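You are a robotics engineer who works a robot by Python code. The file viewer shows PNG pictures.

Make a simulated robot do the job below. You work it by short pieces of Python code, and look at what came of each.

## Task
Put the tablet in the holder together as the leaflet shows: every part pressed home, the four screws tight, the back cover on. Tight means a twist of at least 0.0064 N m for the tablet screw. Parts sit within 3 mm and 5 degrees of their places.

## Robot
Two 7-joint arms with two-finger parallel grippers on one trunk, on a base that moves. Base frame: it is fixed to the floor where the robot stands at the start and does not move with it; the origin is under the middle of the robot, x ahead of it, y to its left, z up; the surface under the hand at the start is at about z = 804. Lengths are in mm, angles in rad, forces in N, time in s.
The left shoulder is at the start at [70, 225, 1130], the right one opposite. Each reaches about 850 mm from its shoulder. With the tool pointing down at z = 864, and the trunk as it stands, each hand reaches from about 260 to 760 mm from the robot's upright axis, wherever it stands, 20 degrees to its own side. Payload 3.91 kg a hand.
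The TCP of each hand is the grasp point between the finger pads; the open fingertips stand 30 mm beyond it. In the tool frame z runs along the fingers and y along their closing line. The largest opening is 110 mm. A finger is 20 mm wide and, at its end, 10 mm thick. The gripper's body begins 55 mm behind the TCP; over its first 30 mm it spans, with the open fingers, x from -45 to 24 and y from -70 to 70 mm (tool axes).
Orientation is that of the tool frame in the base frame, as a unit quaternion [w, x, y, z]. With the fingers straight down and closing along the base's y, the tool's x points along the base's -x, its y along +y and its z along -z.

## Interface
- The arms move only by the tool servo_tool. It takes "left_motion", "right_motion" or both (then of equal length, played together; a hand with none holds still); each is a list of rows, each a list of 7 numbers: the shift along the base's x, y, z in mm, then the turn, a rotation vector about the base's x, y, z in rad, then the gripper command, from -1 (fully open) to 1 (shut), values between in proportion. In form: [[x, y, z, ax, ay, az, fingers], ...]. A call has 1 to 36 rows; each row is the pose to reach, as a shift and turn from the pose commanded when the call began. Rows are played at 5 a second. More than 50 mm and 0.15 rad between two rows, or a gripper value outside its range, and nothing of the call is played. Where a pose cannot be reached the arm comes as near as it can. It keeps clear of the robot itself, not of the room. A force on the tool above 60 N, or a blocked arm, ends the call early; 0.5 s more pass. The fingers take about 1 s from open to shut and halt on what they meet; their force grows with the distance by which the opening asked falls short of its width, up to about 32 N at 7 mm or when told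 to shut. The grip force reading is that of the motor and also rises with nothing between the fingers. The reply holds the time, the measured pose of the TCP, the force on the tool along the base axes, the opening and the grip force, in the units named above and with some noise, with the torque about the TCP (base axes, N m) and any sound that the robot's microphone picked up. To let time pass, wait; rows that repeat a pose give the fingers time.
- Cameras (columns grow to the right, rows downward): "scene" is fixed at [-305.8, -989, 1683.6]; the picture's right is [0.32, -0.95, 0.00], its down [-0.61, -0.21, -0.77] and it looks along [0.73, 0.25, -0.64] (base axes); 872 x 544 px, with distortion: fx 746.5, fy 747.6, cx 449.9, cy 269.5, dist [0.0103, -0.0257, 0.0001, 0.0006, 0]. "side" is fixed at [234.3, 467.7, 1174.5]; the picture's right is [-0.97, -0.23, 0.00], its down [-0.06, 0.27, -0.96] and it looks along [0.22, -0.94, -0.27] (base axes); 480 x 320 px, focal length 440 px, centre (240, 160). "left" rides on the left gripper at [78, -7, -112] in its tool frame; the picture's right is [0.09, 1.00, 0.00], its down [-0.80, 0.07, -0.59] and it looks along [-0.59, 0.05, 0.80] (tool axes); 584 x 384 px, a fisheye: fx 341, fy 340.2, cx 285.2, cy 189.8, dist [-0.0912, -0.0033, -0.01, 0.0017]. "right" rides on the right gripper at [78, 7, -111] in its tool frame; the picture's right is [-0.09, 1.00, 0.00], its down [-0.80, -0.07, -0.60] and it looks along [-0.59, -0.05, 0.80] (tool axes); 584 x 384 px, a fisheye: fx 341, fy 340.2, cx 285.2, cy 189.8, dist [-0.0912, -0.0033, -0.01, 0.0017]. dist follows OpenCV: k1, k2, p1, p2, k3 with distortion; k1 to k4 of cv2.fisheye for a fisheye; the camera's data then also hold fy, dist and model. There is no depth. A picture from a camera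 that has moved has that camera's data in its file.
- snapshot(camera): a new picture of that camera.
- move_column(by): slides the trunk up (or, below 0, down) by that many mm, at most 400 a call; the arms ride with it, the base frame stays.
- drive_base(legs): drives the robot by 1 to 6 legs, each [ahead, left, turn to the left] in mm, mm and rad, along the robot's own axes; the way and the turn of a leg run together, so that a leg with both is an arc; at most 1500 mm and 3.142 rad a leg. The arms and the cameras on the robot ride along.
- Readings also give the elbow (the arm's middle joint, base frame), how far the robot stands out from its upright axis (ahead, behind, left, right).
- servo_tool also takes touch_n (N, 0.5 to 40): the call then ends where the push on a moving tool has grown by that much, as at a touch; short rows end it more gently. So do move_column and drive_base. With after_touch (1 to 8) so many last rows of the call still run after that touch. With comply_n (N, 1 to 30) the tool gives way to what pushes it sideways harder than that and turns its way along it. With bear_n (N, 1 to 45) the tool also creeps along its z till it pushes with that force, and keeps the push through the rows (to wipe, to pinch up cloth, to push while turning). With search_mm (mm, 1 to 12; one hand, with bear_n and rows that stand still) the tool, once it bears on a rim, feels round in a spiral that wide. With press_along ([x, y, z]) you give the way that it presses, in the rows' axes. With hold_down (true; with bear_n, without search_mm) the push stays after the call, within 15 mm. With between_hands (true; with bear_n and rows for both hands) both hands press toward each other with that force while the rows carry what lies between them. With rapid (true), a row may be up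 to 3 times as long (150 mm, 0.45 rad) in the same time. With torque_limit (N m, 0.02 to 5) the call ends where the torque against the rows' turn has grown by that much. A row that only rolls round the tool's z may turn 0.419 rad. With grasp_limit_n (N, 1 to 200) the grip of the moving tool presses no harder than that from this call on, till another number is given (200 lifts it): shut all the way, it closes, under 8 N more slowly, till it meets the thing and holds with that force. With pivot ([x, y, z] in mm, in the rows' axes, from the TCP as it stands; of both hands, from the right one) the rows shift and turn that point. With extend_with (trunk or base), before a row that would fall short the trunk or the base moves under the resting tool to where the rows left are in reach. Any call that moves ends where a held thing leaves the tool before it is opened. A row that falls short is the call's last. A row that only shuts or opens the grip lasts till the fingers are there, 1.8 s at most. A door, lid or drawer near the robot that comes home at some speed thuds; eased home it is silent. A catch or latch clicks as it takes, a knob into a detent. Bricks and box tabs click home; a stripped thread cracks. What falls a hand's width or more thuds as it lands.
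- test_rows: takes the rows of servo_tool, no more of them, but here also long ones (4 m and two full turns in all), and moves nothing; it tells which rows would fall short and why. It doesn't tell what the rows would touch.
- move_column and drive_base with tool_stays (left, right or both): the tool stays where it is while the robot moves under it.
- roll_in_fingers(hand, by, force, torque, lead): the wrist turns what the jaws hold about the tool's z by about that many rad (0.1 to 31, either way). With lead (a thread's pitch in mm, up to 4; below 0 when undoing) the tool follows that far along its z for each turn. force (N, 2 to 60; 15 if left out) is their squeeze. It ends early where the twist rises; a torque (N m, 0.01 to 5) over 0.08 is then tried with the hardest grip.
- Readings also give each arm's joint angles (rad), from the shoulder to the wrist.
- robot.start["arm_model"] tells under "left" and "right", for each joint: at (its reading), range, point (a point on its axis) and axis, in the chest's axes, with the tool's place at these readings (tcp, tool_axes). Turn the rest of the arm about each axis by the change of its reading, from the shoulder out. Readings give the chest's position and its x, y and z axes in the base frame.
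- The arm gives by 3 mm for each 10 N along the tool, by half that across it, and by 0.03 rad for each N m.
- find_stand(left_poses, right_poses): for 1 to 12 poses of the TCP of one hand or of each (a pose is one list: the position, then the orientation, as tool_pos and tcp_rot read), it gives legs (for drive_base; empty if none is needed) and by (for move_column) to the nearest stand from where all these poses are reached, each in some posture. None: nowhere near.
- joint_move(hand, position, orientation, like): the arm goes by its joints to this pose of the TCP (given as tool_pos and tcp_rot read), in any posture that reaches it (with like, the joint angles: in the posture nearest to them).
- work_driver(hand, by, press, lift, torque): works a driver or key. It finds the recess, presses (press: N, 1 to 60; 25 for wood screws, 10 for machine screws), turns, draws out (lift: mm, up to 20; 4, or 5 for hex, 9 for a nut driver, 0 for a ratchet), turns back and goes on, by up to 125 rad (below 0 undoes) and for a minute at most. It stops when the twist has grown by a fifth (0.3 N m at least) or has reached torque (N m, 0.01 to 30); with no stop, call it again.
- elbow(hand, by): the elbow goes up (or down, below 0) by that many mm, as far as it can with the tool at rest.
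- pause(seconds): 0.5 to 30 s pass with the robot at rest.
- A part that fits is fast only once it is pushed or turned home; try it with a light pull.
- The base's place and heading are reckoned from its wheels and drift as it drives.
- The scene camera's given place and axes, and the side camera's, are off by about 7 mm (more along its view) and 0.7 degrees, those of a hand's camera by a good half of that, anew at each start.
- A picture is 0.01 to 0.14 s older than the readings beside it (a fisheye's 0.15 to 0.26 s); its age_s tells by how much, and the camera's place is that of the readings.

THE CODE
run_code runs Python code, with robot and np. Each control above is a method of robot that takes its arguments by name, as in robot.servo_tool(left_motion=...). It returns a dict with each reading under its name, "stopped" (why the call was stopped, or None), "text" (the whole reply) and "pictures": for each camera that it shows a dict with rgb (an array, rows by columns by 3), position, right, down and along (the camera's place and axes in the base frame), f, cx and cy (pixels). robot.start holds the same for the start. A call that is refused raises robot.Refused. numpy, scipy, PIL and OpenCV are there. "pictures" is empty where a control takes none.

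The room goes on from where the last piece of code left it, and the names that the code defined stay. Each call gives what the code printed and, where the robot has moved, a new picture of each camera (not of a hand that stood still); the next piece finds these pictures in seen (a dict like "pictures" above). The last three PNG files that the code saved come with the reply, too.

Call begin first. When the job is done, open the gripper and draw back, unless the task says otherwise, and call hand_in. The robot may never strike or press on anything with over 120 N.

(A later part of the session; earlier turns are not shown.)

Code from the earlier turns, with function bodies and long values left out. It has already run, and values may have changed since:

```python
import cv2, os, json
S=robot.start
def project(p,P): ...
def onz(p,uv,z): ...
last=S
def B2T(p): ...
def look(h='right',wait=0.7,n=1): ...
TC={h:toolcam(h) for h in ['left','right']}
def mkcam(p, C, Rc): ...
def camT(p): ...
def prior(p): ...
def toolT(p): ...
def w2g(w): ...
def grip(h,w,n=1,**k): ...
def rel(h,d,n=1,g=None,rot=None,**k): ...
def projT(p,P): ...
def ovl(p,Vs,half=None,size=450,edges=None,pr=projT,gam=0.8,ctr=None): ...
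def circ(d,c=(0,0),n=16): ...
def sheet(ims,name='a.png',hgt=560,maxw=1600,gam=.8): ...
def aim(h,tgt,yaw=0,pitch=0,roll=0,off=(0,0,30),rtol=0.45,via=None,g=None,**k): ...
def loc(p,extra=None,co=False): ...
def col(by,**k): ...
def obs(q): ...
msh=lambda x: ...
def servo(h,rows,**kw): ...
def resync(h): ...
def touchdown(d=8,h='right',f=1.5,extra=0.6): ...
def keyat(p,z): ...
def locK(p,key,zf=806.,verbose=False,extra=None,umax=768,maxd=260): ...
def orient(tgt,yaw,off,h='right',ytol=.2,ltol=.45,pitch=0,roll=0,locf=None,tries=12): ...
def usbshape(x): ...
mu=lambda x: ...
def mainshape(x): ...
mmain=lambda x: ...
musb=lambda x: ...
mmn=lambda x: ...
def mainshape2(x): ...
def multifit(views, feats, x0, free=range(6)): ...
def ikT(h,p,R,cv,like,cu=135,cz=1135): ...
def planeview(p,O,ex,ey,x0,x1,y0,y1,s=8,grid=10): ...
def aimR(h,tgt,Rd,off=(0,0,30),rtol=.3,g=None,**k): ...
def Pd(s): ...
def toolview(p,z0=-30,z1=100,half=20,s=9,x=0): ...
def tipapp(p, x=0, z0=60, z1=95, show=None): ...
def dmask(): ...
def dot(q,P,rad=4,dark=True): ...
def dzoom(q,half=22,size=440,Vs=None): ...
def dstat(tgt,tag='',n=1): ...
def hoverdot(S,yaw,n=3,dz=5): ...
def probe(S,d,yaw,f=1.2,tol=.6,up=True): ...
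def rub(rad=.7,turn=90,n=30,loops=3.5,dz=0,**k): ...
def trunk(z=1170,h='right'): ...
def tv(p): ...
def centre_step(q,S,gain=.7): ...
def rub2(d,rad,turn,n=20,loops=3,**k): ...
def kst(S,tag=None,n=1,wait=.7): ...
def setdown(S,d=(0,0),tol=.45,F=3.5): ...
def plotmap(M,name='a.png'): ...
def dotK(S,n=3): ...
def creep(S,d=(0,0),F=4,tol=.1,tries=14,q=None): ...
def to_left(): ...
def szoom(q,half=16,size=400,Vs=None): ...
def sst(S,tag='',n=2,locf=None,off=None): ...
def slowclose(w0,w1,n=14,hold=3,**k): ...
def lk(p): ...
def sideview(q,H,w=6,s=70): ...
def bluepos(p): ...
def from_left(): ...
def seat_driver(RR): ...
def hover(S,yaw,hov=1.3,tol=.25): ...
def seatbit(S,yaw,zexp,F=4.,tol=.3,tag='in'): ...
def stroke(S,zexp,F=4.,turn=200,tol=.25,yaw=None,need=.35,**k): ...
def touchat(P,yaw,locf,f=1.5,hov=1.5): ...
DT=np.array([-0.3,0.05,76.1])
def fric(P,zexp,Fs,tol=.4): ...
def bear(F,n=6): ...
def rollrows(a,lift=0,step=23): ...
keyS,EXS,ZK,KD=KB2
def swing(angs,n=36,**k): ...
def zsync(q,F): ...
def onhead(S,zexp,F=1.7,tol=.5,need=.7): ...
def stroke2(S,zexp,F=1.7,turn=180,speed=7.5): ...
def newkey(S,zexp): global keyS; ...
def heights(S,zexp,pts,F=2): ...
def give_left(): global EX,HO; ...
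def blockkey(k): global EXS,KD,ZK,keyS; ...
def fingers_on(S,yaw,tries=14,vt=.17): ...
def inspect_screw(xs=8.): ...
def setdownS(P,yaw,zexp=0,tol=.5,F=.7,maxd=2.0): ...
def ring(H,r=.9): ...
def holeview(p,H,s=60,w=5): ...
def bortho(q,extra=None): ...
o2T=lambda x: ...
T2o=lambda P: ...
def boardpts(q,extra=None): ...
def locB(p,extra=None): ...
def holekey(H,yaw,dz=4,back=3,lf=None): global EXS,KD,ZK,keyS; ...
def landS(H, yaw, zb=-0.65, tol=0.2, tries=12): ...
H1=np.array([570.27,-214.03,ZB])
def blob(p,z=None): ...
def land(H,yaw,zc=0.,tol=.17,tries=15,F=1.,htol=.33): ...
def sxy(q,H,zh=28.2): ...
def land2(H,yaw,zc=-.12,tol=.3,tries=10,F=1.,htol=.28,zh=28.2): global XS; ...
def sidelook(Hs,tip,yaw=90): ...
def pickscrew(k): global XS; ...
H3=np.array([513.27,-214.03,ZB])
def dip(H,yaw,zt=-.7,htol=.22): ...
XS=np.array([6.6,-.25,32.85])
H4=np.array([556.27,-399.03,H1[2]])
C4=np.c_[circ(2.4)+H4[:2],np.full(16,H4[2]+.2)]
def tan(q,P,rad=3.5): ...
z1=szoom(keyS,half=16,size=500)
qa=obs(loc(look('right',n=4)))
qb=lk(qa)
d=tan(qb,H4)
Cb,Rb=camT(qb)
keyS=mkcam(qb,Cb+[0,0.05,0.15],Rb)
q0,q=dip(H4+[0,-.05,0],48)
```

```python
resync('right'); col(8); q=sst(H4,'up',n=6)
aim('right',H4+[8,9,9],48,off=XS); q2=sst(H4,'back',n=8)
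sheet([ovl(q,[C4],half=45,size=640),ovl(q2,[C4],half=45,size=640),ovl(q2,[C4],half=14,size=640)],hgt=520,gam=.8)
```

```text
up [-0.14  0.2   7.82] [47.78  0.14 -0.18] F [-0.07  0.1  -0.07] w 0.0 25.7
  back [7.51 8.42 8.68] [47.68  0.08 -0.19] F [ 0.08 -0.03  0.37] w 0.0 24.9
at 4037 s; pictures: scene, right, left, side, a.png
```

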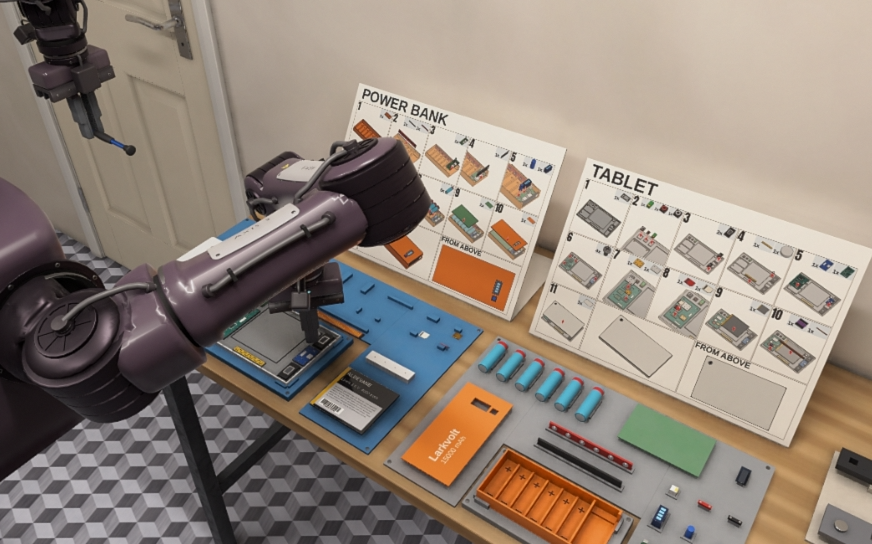

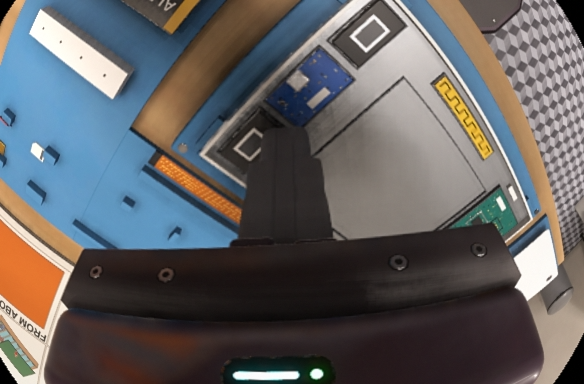

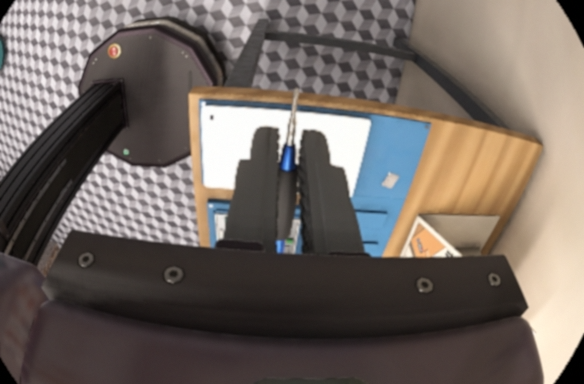

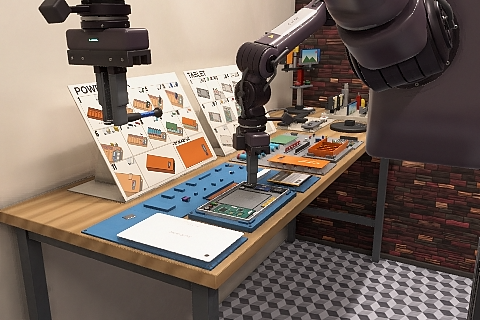

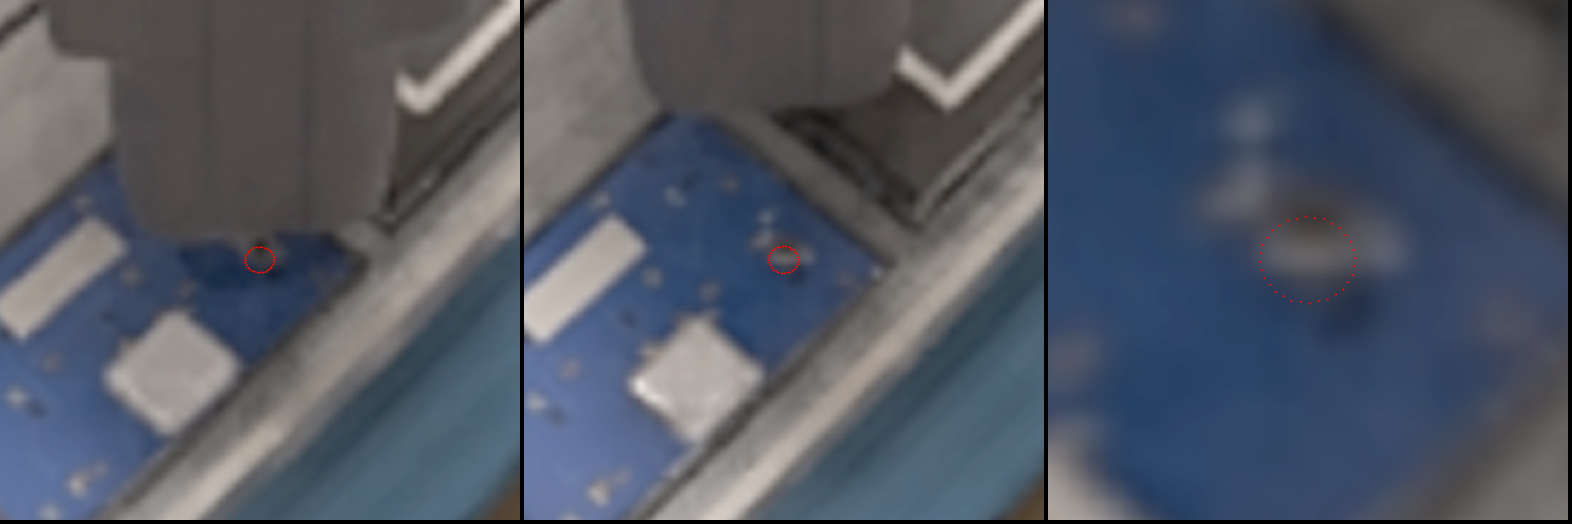

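```python
rel('right',(0,0,25),n=2); aim('right',(556,-340,880),90,0,g=-1.)
aim('right',(556,-338,845),90,48); q=obs(loc(look('right',n=8))); print(camT(q)[0],q['n'])
sheet([sideview(q,H4,w=4,s=60),sideview(q,H4,w=12,s=20)],hgt=540,gam=.8); qside4=q
aim('right',(560,-340,890),90,0,g=w2g(34))
```

```text
[ 550.12 -493.95  879.15] 153
at 4044 s; pictures: scene, right, side, a.png
```

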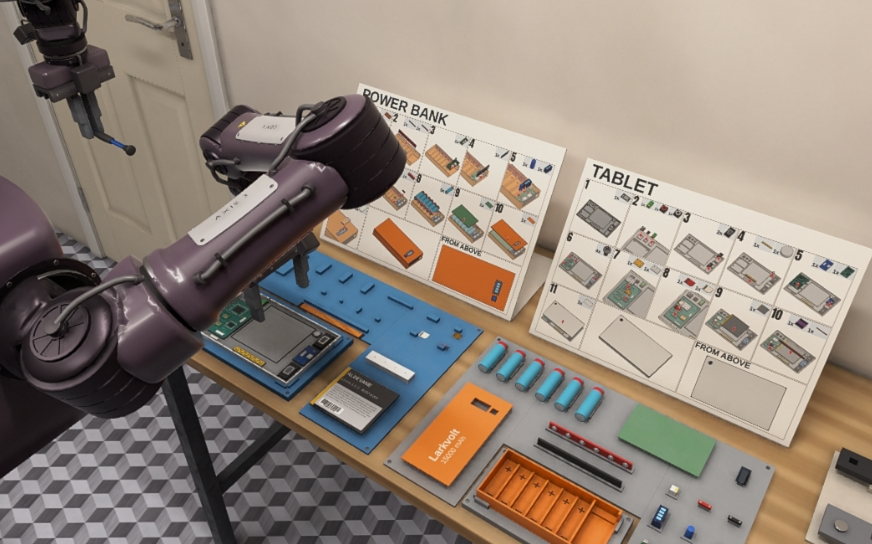

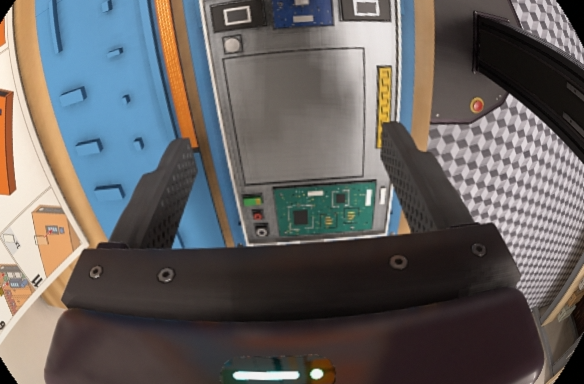

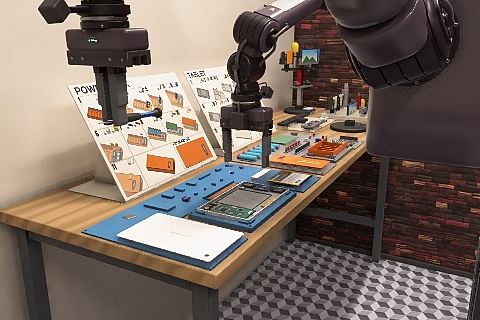

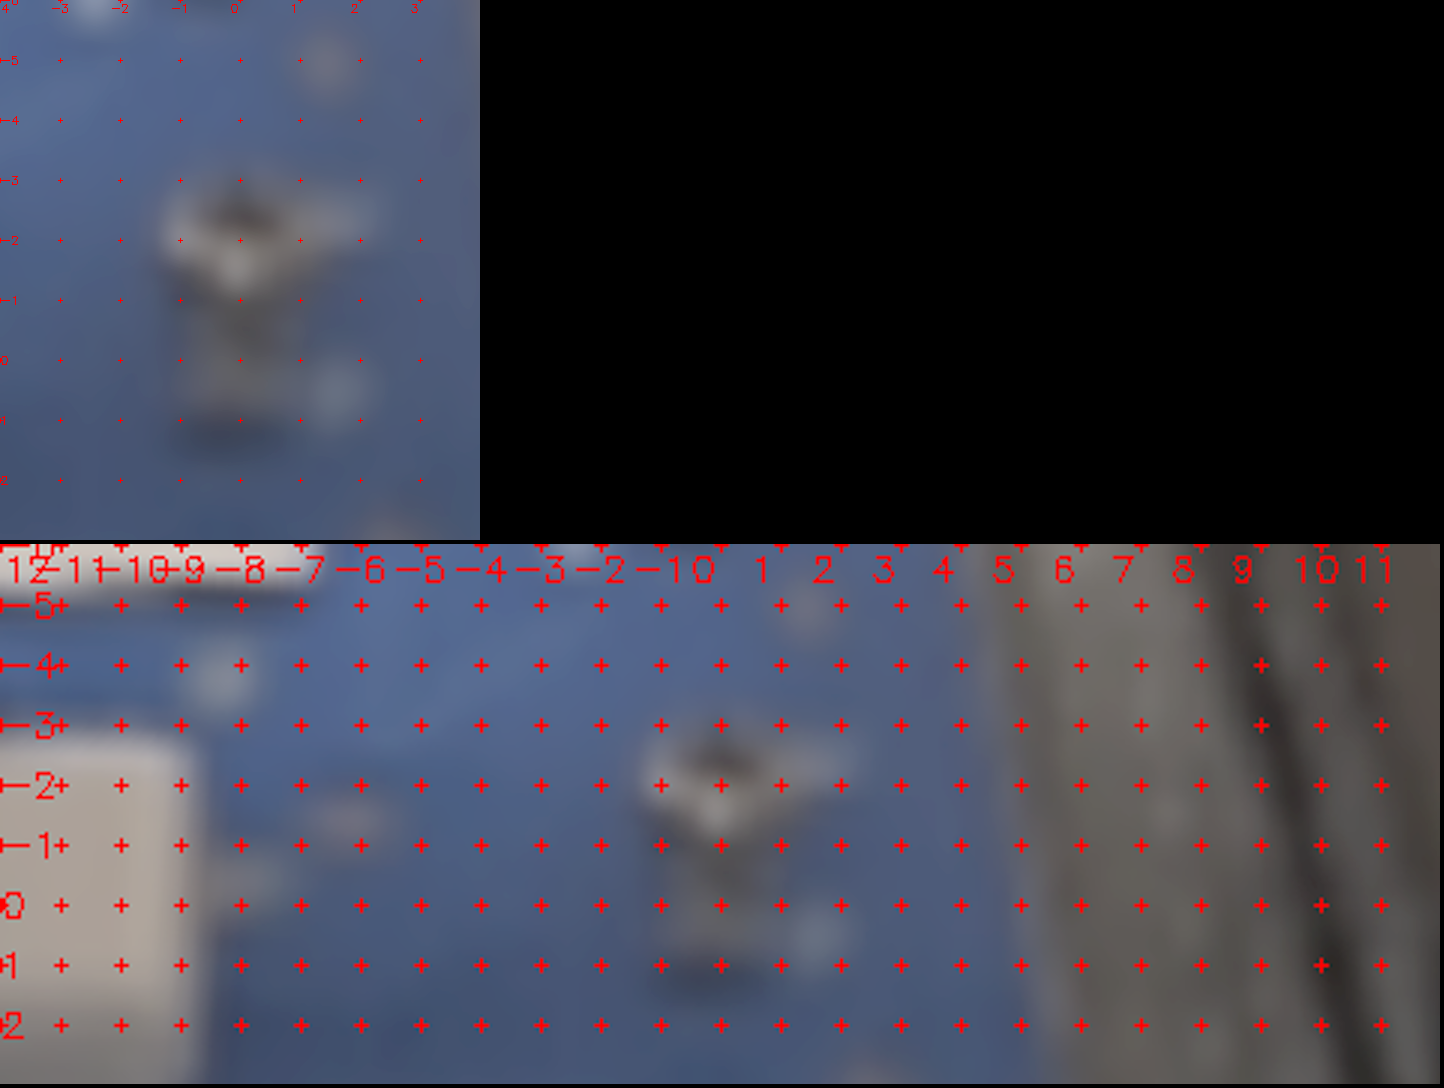

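```python
grip('right',34,n=3,grasp_limit_n=200); print(last['right_grip_width'])
p,tR,RR=from_left()
sheet([toolview(p)],hgt=360,gam=1); print(last['right_grip_width'])
```

```text
34.1
[13.35 -0.67 59.36 -0.19] [ 0.13 -0.19  0.37]
34.1
at 4063 s; pictures: scene, right, left, side, a.png
```

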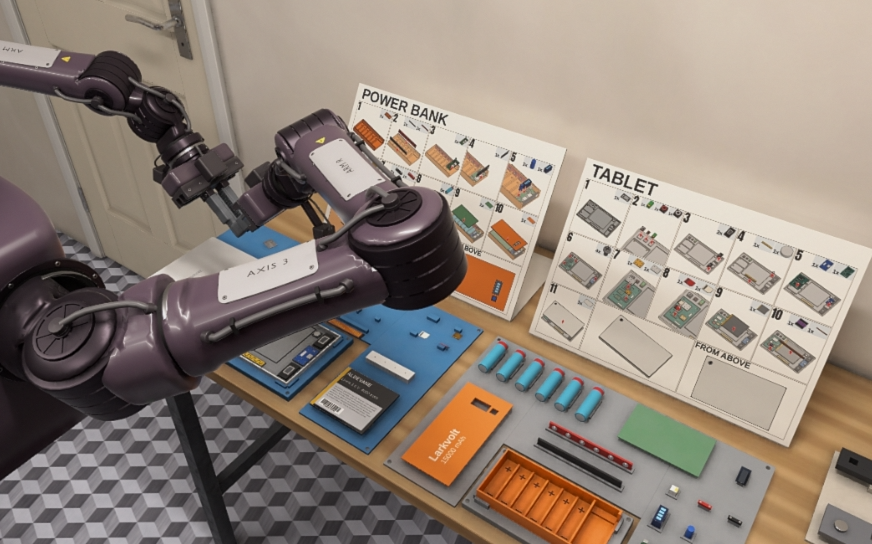

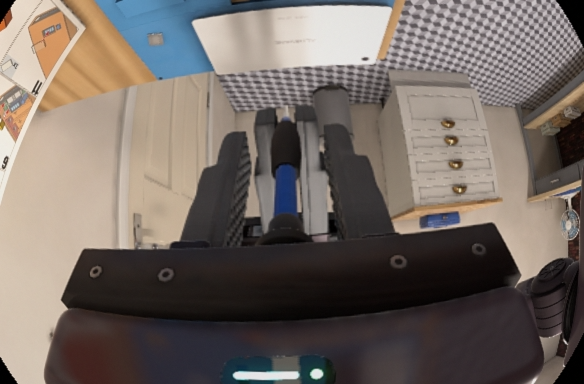

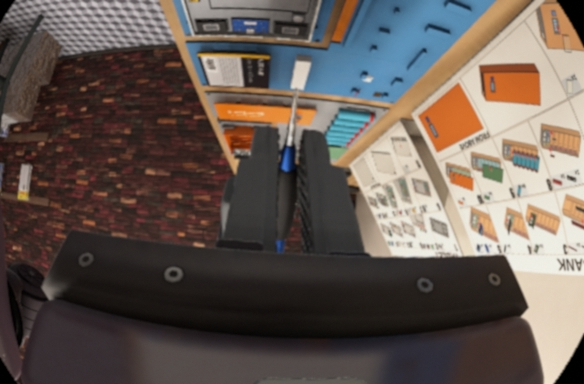

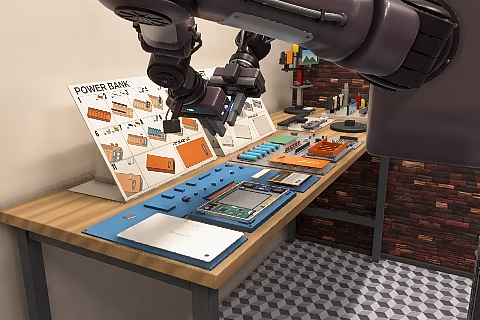

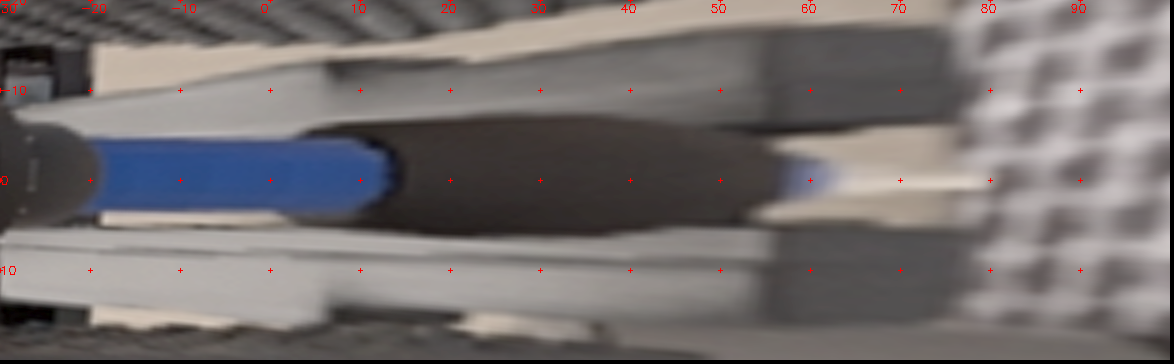

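```python
seat_driver(RR); EX=dmask(); trunk(1165)
aim('right',(550,-315,850),120,0,off=DT); p=obs(loc(look('right',n=4),EX)); print(tipapp(p),bluepos(p),last['right_grip_width'])
sheet([toolview(p)],hgt=360,gam=1)
```

```text
True [ 8.65 -1.66 53.75 -1.26] x rear/cone/tip 6.04 1.63 -0.79 [-0.06 -0.84  0.36]
  True [-0.15  0.42 49.52  0.15] x rear/cone/tip -0.25 -0.43 -0.53 [ 0.27 -1.04  0.65]
10.8 31.7 [ 0.65 -0.12 50.52 -0.36] [-1.19  0.12 -0.01]
(np.float64(92.95), 0.31) [ 0.55 -0.03 51.35 -0.3 ] 10.7
at 4084 s; pictures: scene, right, left, side, a.png
```

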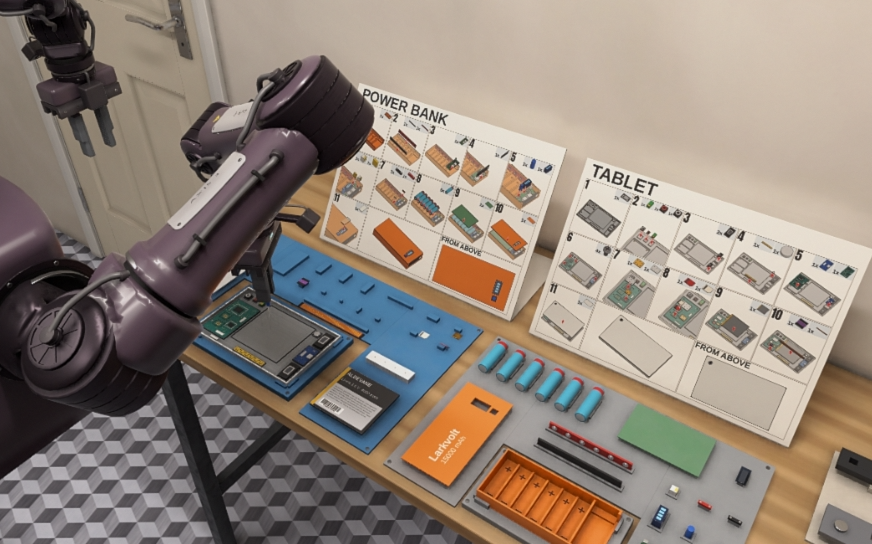

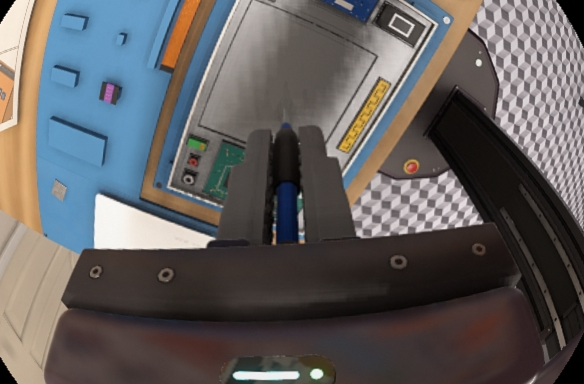

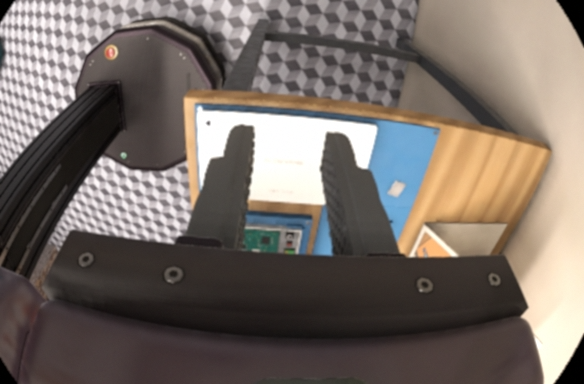

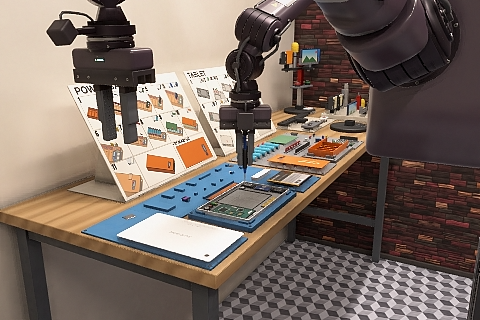

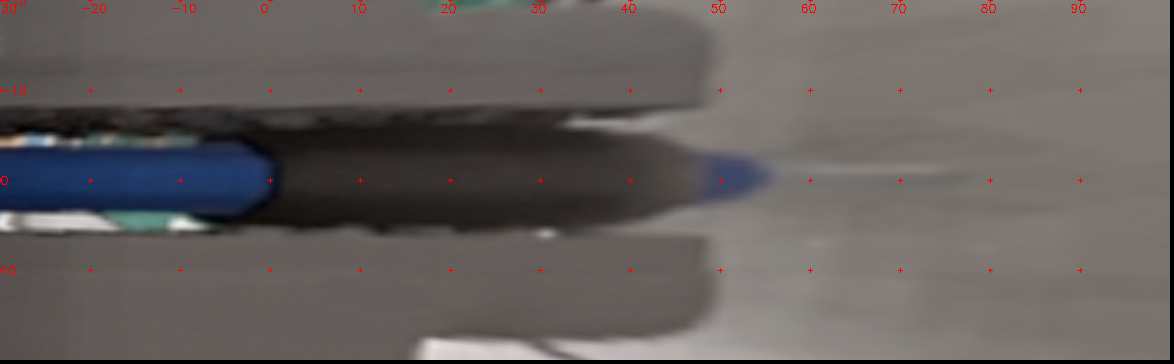

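```python
ims=[]
for tg,yw in [((600,-465,850),150),((660,-215,850),200)]:
    aim('right',(tg[0],tg[1],870),yw,0,off=DT); aim('right',tg,yw,0,off=DT); p=obs(prior(look('right',n=6))); print(tipapp(p),bluepos(p)); ims.append(toolview(p,z0=40,z1=95,half=8,s=25))
sheet(ims,hgt=400,gam=1)
```

```text
(np.float64(77.85), -0.13) [ 0.65  0.03 51.06 -0.36]
(np.float64(76.35), -0.41) [ 0.45 -0.08 51.92 -0.09]
at 4092 s; pictures: scene, right, side, a.png
```

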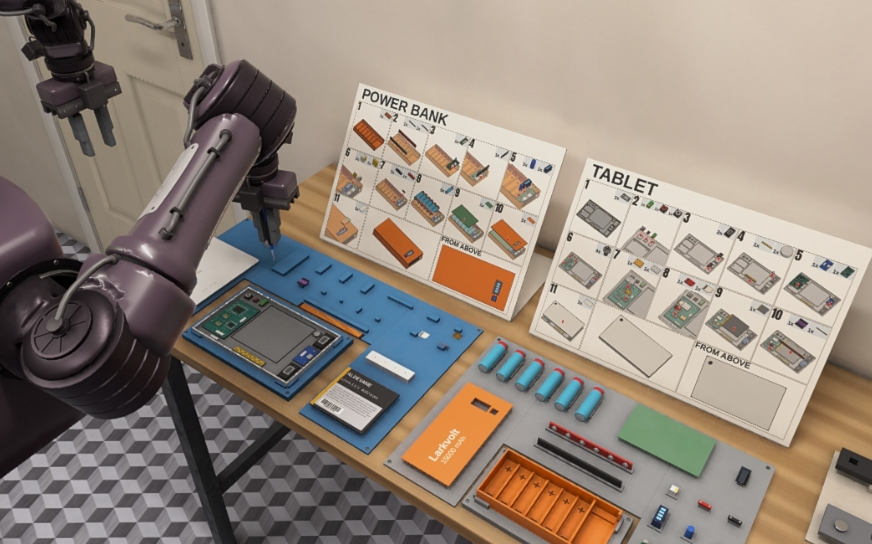

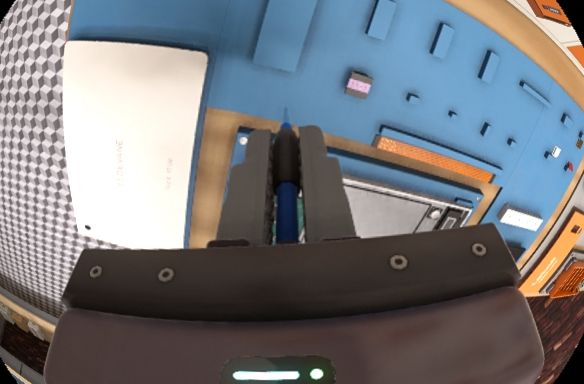

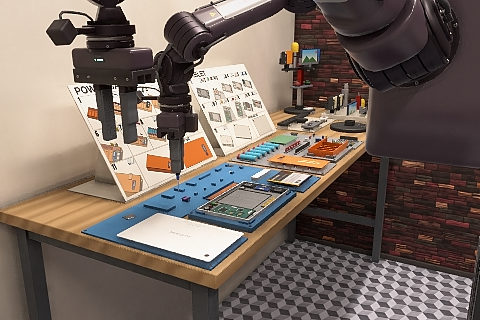

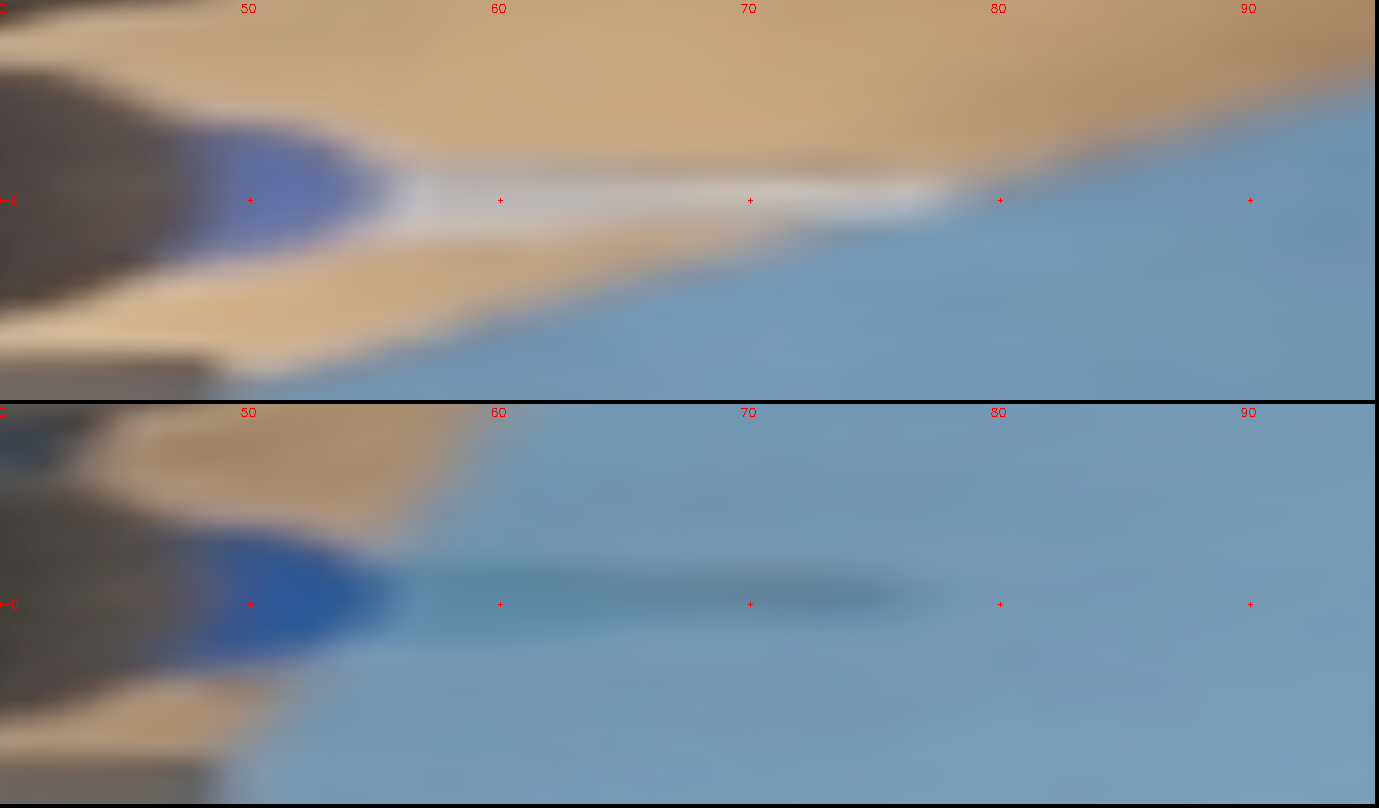

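```python
DT=np.array([0.2,-.15,76.1]); YD=250
def drvkey(Hh,lf,dz=4):
    global keyS,ZK,KD,EXS,S
    S=Hh+[0,0,2.45]
    aim('right',S+[0,0,25],YD,off=DT); obs(lf(look('right'),EX)); aim('right',S+[0,0,dz+4],YD,off=DT); obs(lf(look('right'),EX))
    orient(S+[0,0,dz],YD,DT,ytol=1,ltol=.35,locf=lambda p:lf(p,EX))
    ZK=816.5; KD=260; EXS=EX.copy(); cv2.circle(EXS,tuple(int(x) for x in project(TC['right'],DT)),7,0,-1)
    keyS=obs(lf(look('right',n=6),EX)); t,R=toolT(keyS); print('key',keyS['n'],keyS.get('nb'),t+R@DT-S)
    Ch=np.c_[circ(2.7)+S[:2],np.full(16,S[2])]; return dzoom(keyS,half=20,size=520,Vs=[Ch])
aim('right',(560,-260,870),YD,0,off=DT)
im=drvkey(H3,locB,dz=7); sheet([im],hgt=520)
```

```text
orient 1 [ 0.22  0.19 -0.21]
key 146 61 [0.08 0.03 6.91]
at 4099 s; pictures: scene, right, side, a.png
```

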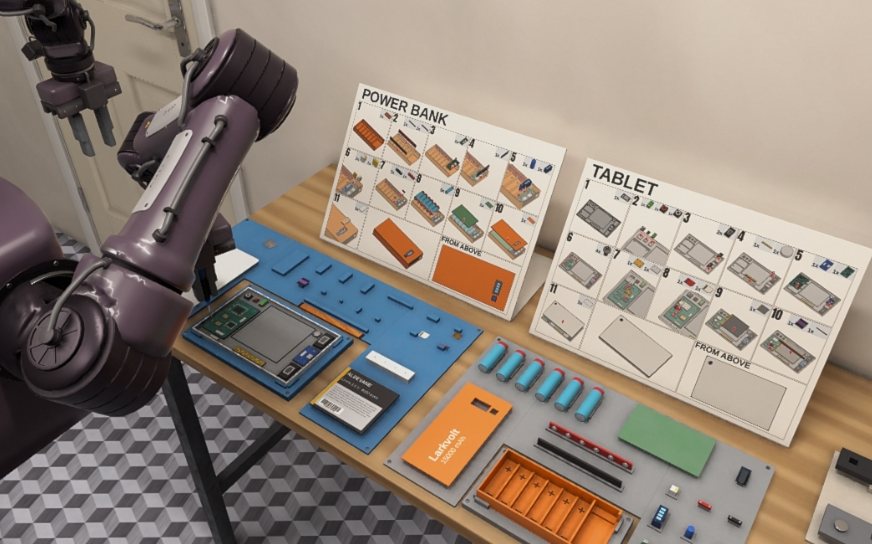

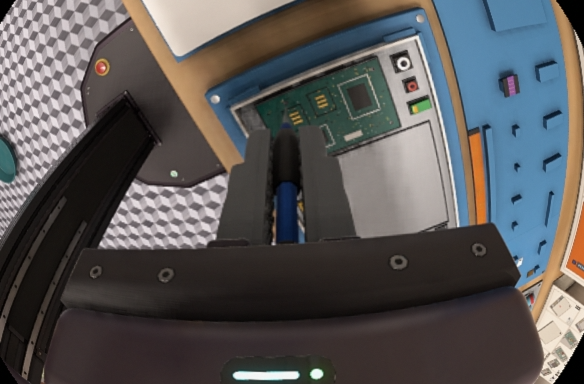

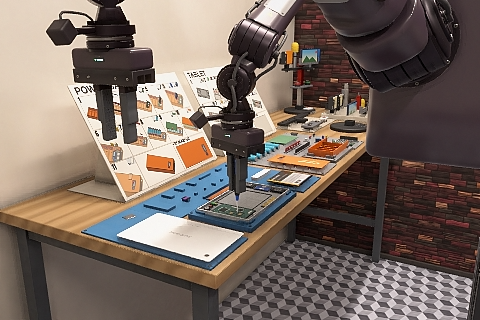

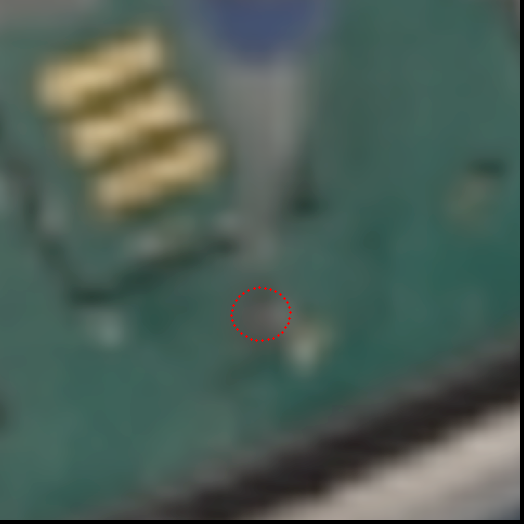

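```python
newkey(S,0); LOG=[]
zexp=0.
for i in range(3):
    z,tx=stroke2(S,zexp); LOG.append(z); zexp=z-.16
print(np.round(LOG,2))
```

```text
start [0.54 0.07 0.39] 2.1 end [ 0.27 -0.88  0.36] 2.2 []
start [ 0.22 -0.05  0.08] 2.3 end [ 0.1  -0.78  0.25] 1.8 []
start [ 0.28  0.28 -0.01] 2.0 end [ 0.68 -0.78  0.02] 2.4 []
Traceback (most recent call last):
  File "code211", line 5, in <module>
    print(np.round(LOG,2))
          ~~~~~~~~^^^^^^^
ValueError: setting an array element with a sequence. The requested array has an inhomogeneous shape after 1 dimensions. The detected shape was (18,) + inhomogeneous part.
at 4143 s; pictures: scene, right, side
```

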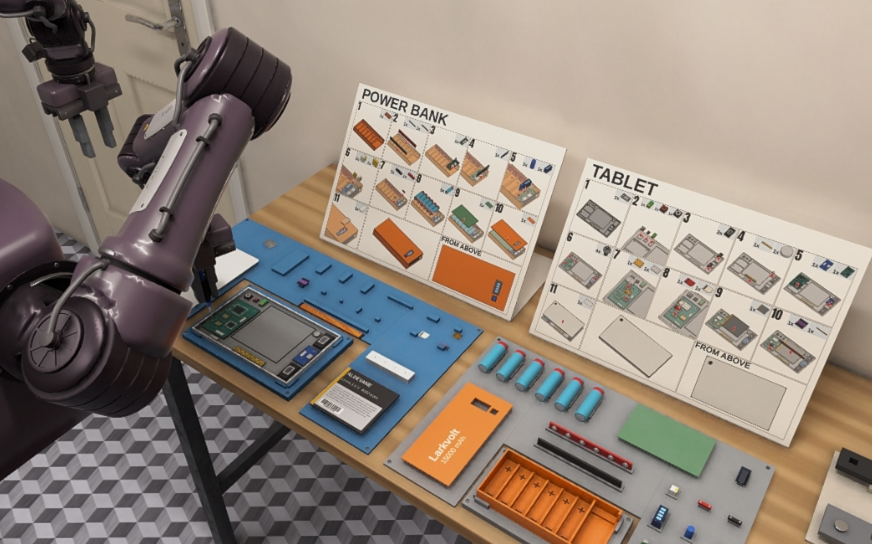

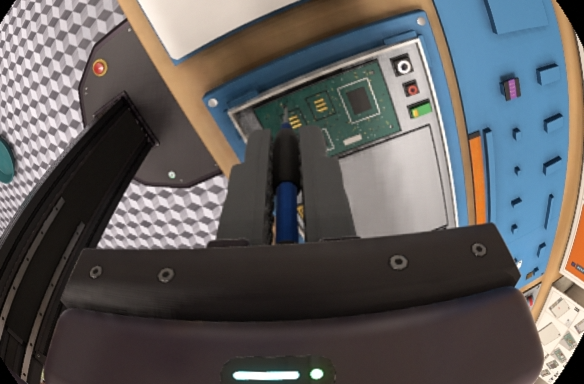

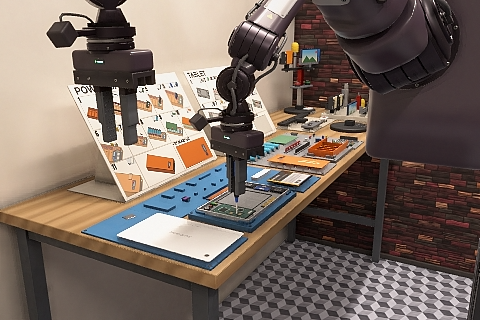

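```python
LOG=[]; DP=np.array([.3,.3,0]); zz=[.39,.08,-.01]
for i in range(6):
    z,tx=stroke2(S,zexp); zz.append(z); zexp=z-.16
    if z<-1.6: break
print(np.round(zz,2))
```

```text
start [-0.09 -0.11 -0.14] 2.0 end [ 0.21 -0.42  0.08] 2.3 []
start [-0.33 -0.12 -0.19] 1.8 end [-0.1  -0.99 -0.14] 2.0 []
start [-0.34 -0.06 -0.48] 2.2 end [-0.02 -1.04 -0.15] 1.9 []
start [ 0.34  0.57 -0.38] 1.8 end [ 1.22 -0.52 -0.34] 2.4 []
start [ 0.31  0.11 -0.58] 1.9 end [ 0.75 -0.65 -0.44] 2.1 []
start [-0.   -0.23 -0.61] 2.0 end [-0.2  -0.8  -0.65] 1.9 []
[ 0.39  0.08 -0.01 -0.14 -0.19 -0.48 -0.38 -0.58 -0.61]
at 4228 s; pictures: scene, left, side
```

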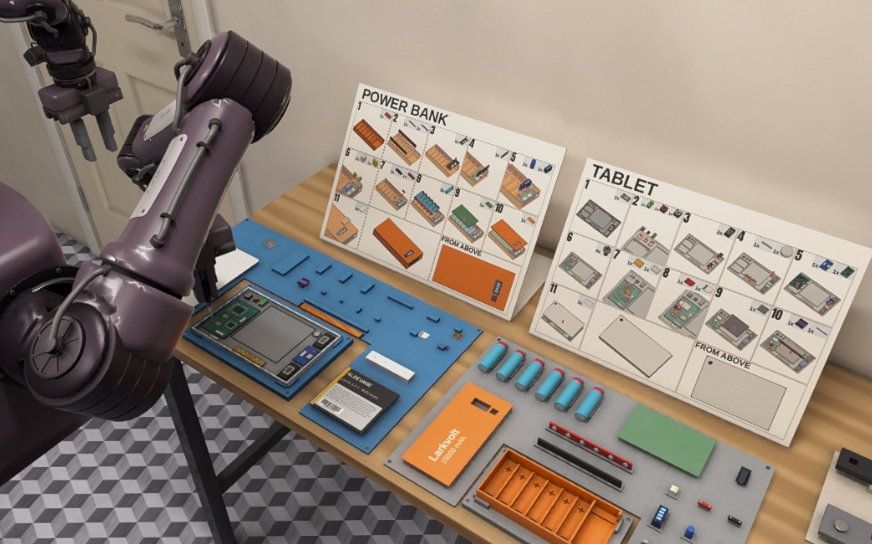

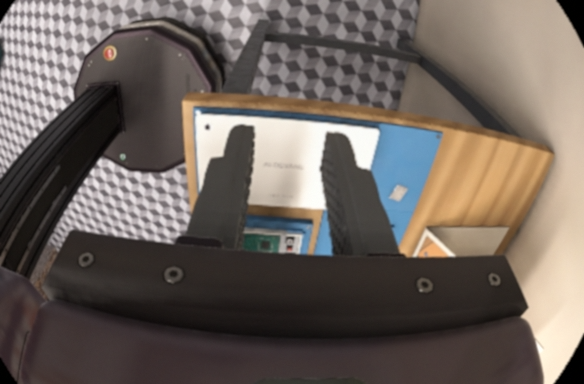

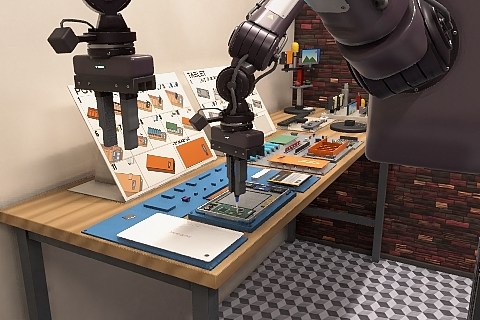

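```python
for i in range(8):
    z,tx=stroke2(S,zexp); zz.append(z); zexp=z-.1
    if z<-2.: break
print(np.round(zz,2))
```

```text
start [-0.35 -0.35 -0.9 ] 2.2 end [-0.15 -1.09 -0.83] 2.1 []
start [-0.55  0.1  -0.97] 1.8 end [-0.49  0.11 -0.89] 2.0 []
start [ 0.31  0.6  -0.91] 1.8 end [ 0.53 -0.22 -0.91] 2.1 []
start [-0.11  0.37 -1.18] 2.2 end [ 0.44 -0.54 -0.72] 0.3 []
start [ 0.15 -0.13 -0.96] 1.8 end [-0.01  0.13 -0.91] 1.9 []
start [ 0.14  0.39 -0.87] 2.4 end [ 0.4   0.44 -0.99] 1.9 []
start [-0.08  0.21 -0.92] 2.4 end [ 0.41 -1.28 -0.84] 2.2 []
start [-0.25 -0.   -0.89] 2.2 end [-0.38 -0.73 -0.92] 2.0 []
[ 0.39  0.08 -0.01 -0.14 -0.19 -0.48 -0.38 -0.58 -0.61 -0.9  -0.97 -0.91 -1.18 -0.96 -0.87 -0.92 -0.89]
at 4368 s; pictures: scene, left, side
```

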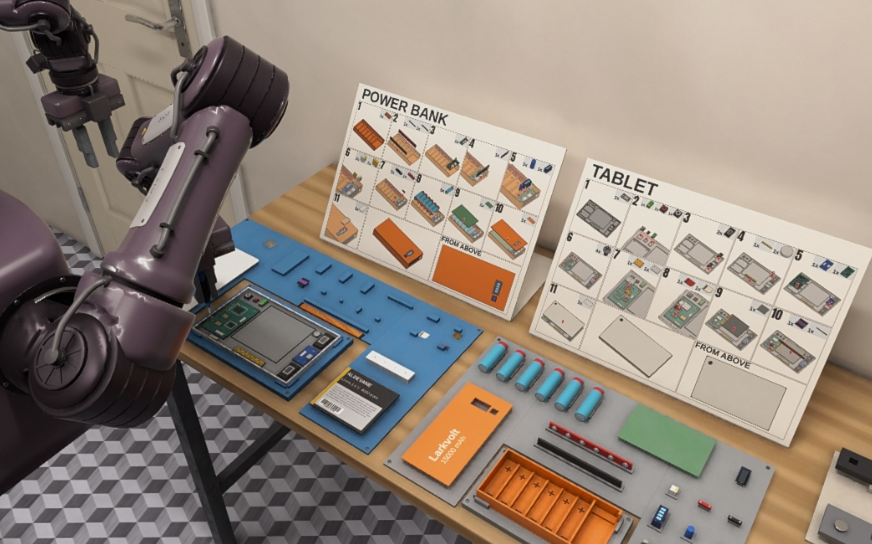

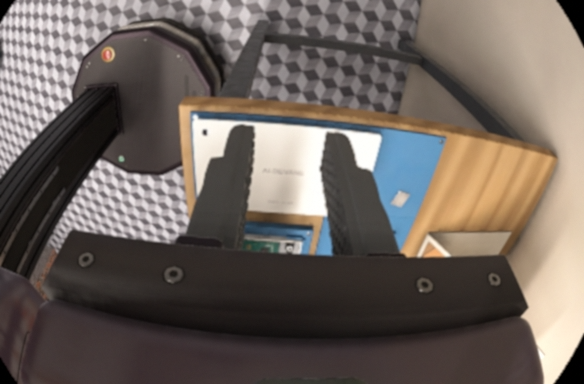

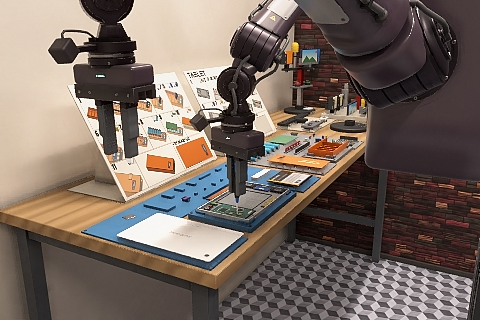

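```python
print(B2T(last['left_tool_pos']) if 'left_tool_pos' in last else list(last)[:20])
resync('left'); aim('left',(560,60,1040),-90,0)
newkey(S,-.9)
o=heights(S,-.9,[((0,0),0),((4,2),-.85),((0,0),0),((-4,1.5),-.85),((0,4),-.85)],F=1.7)
print(np.round(o,2))
```

```text
[ 561.45   54.31 1036.84]
   (0, 0) [ 0.42 -0.1  -1.32] 2.3 56 0.09
   (4, 2) [ 0.47 -0.04 -2.22] 1.8 56 0.13
   (0, 0) [-0.03  0.46 -1.32] 2.6 56 0.11
   (-4, 1.5) [-0.23  0.38 -2.47] 1.1 56 0.13
   (0, 4) [-0.01 -0.03 -2.26] 2.2 56 0.14
[-1.32 -2.22 -1.32 -2.47 -2.26]
at 4405 s; pictures: scene, right, left, side
```

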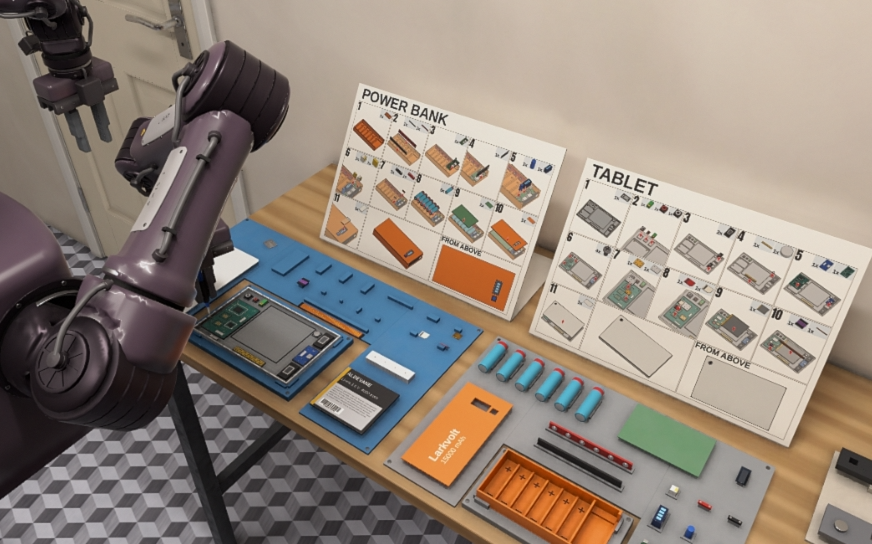

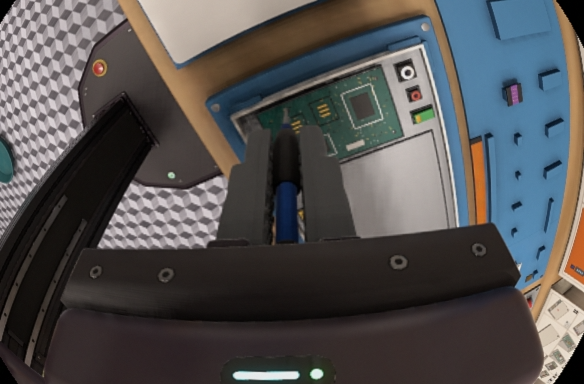

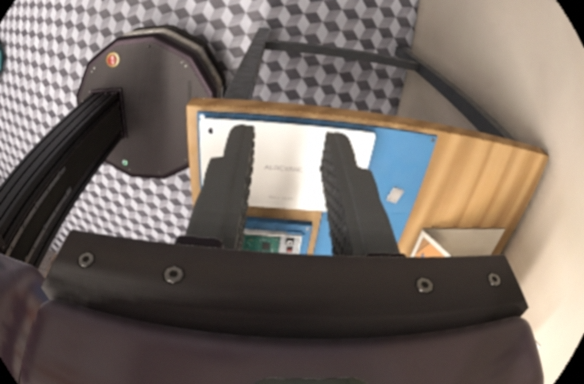

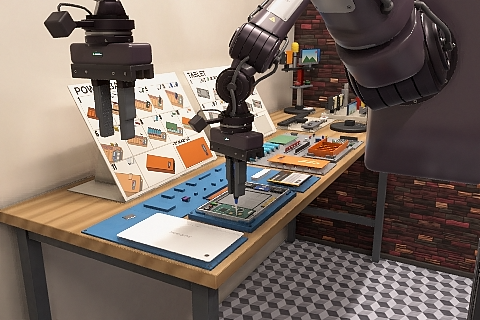

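```python
zexp=-1.32; z3=[]
for i in range(4):
    z,tx=stroke2(S,zexp); z3.append(z)
print(np.round(z3,2))
```

```text
start [-0.14 -0.03 -1.21] 2.4 end [ 0.49 -0.82 -0.92] 1.9 []
start [ 0.38 -0.41 -1.06] 2.0 end [ 0.36 -1.11 -0.87] 2.0 []
start [ 0.44 -0.19 -1.04] 2.0 end [-0.33 -1.04 -0.88] 2.1 []
start [ 0.26  0.08 -1.16] 2.3 end [ 0.24 -0.58 -0.92] 2.0 []
[-1.21 -1.06 -1.04 -1.16]
at 4463 s; pictures: scene, left, side
```

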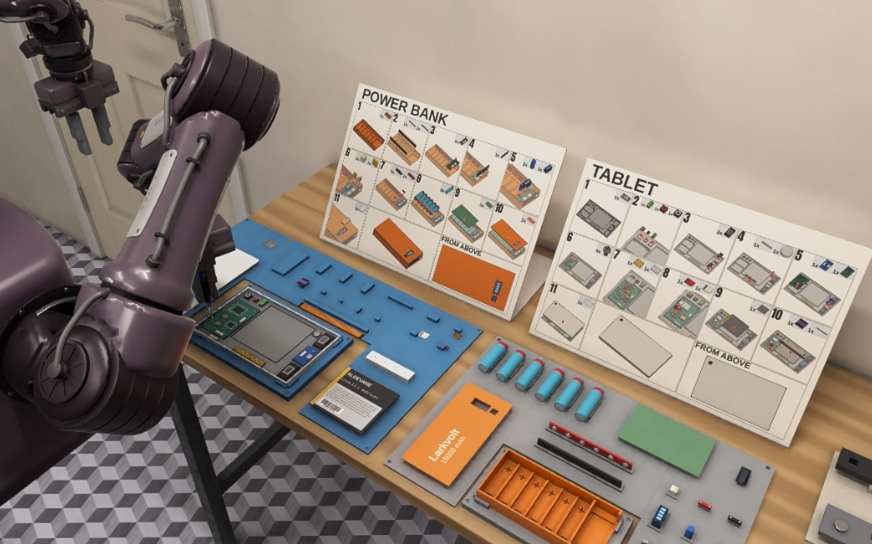

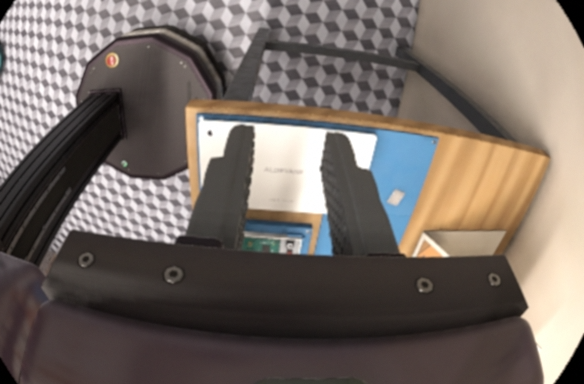

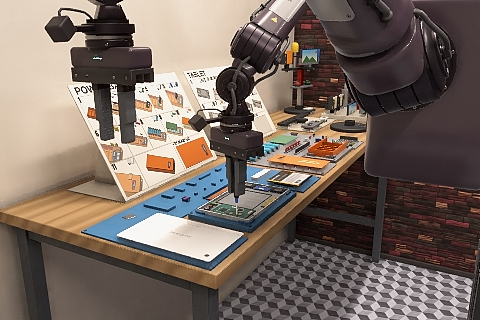

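```python
rel('right',(0,0,15),n=2)
im=drvkey(H1,locB,dz=5); sheet([im],hgt=520)
newkey(S,-.5)
_st2=stroke2
def drv(n,dz=.12):
    global zexp
    for i in range(n):
        z,tx=stroke2(S,zexp); zz.append(z); zexp=z-dz
        if z<-2.: break
    print(np.round(zz,2))
zz=[]; zexp=.2; drv(6)
```

```text
orient 1 [ 0.07 -0.    0.47]
key 42 10 [ 0.55 -1.73  4.71]
start [-0.08 -0.32  0.93] 2.2 end [ 0.73  1.57 -1.96] 2.3 []
start [0.23 0.65 0.63] 1.5 end [ 1.39  3.69 -2.02] 2.1 []
start [-0.25  0.07  0.78] 2.4 end [ 0.34  0.91 -1.91] 2.3 []
start [ 0.18 -0.03  0.27] 2.6 end [ 1.25  0.76 -1.67] -0.4 []
Traceback (most recent call last):
  File "code216", line 11, in <module>
    zz=[]; zexp=.2; drv(6)
                    ~~~^^^
  File "code216", line 8, in drv
    z,tx=stroke2(S,zexp); zz.append(z); zexp=z-dz
         ~~~~~~~^^^^^^^^
  File "code172", line 17, in stroke2
    q=onhead(S,zexp,F)
  File "code172", line 9, in onhead
    else: raise RuntimeError('no hover')
          ^^^^^^^^^^^^^^^^^^^^^^^^^^^^^^
RuntimeError: no hover
at 4586 s; pictures: scene, right, left, side, a.png
```

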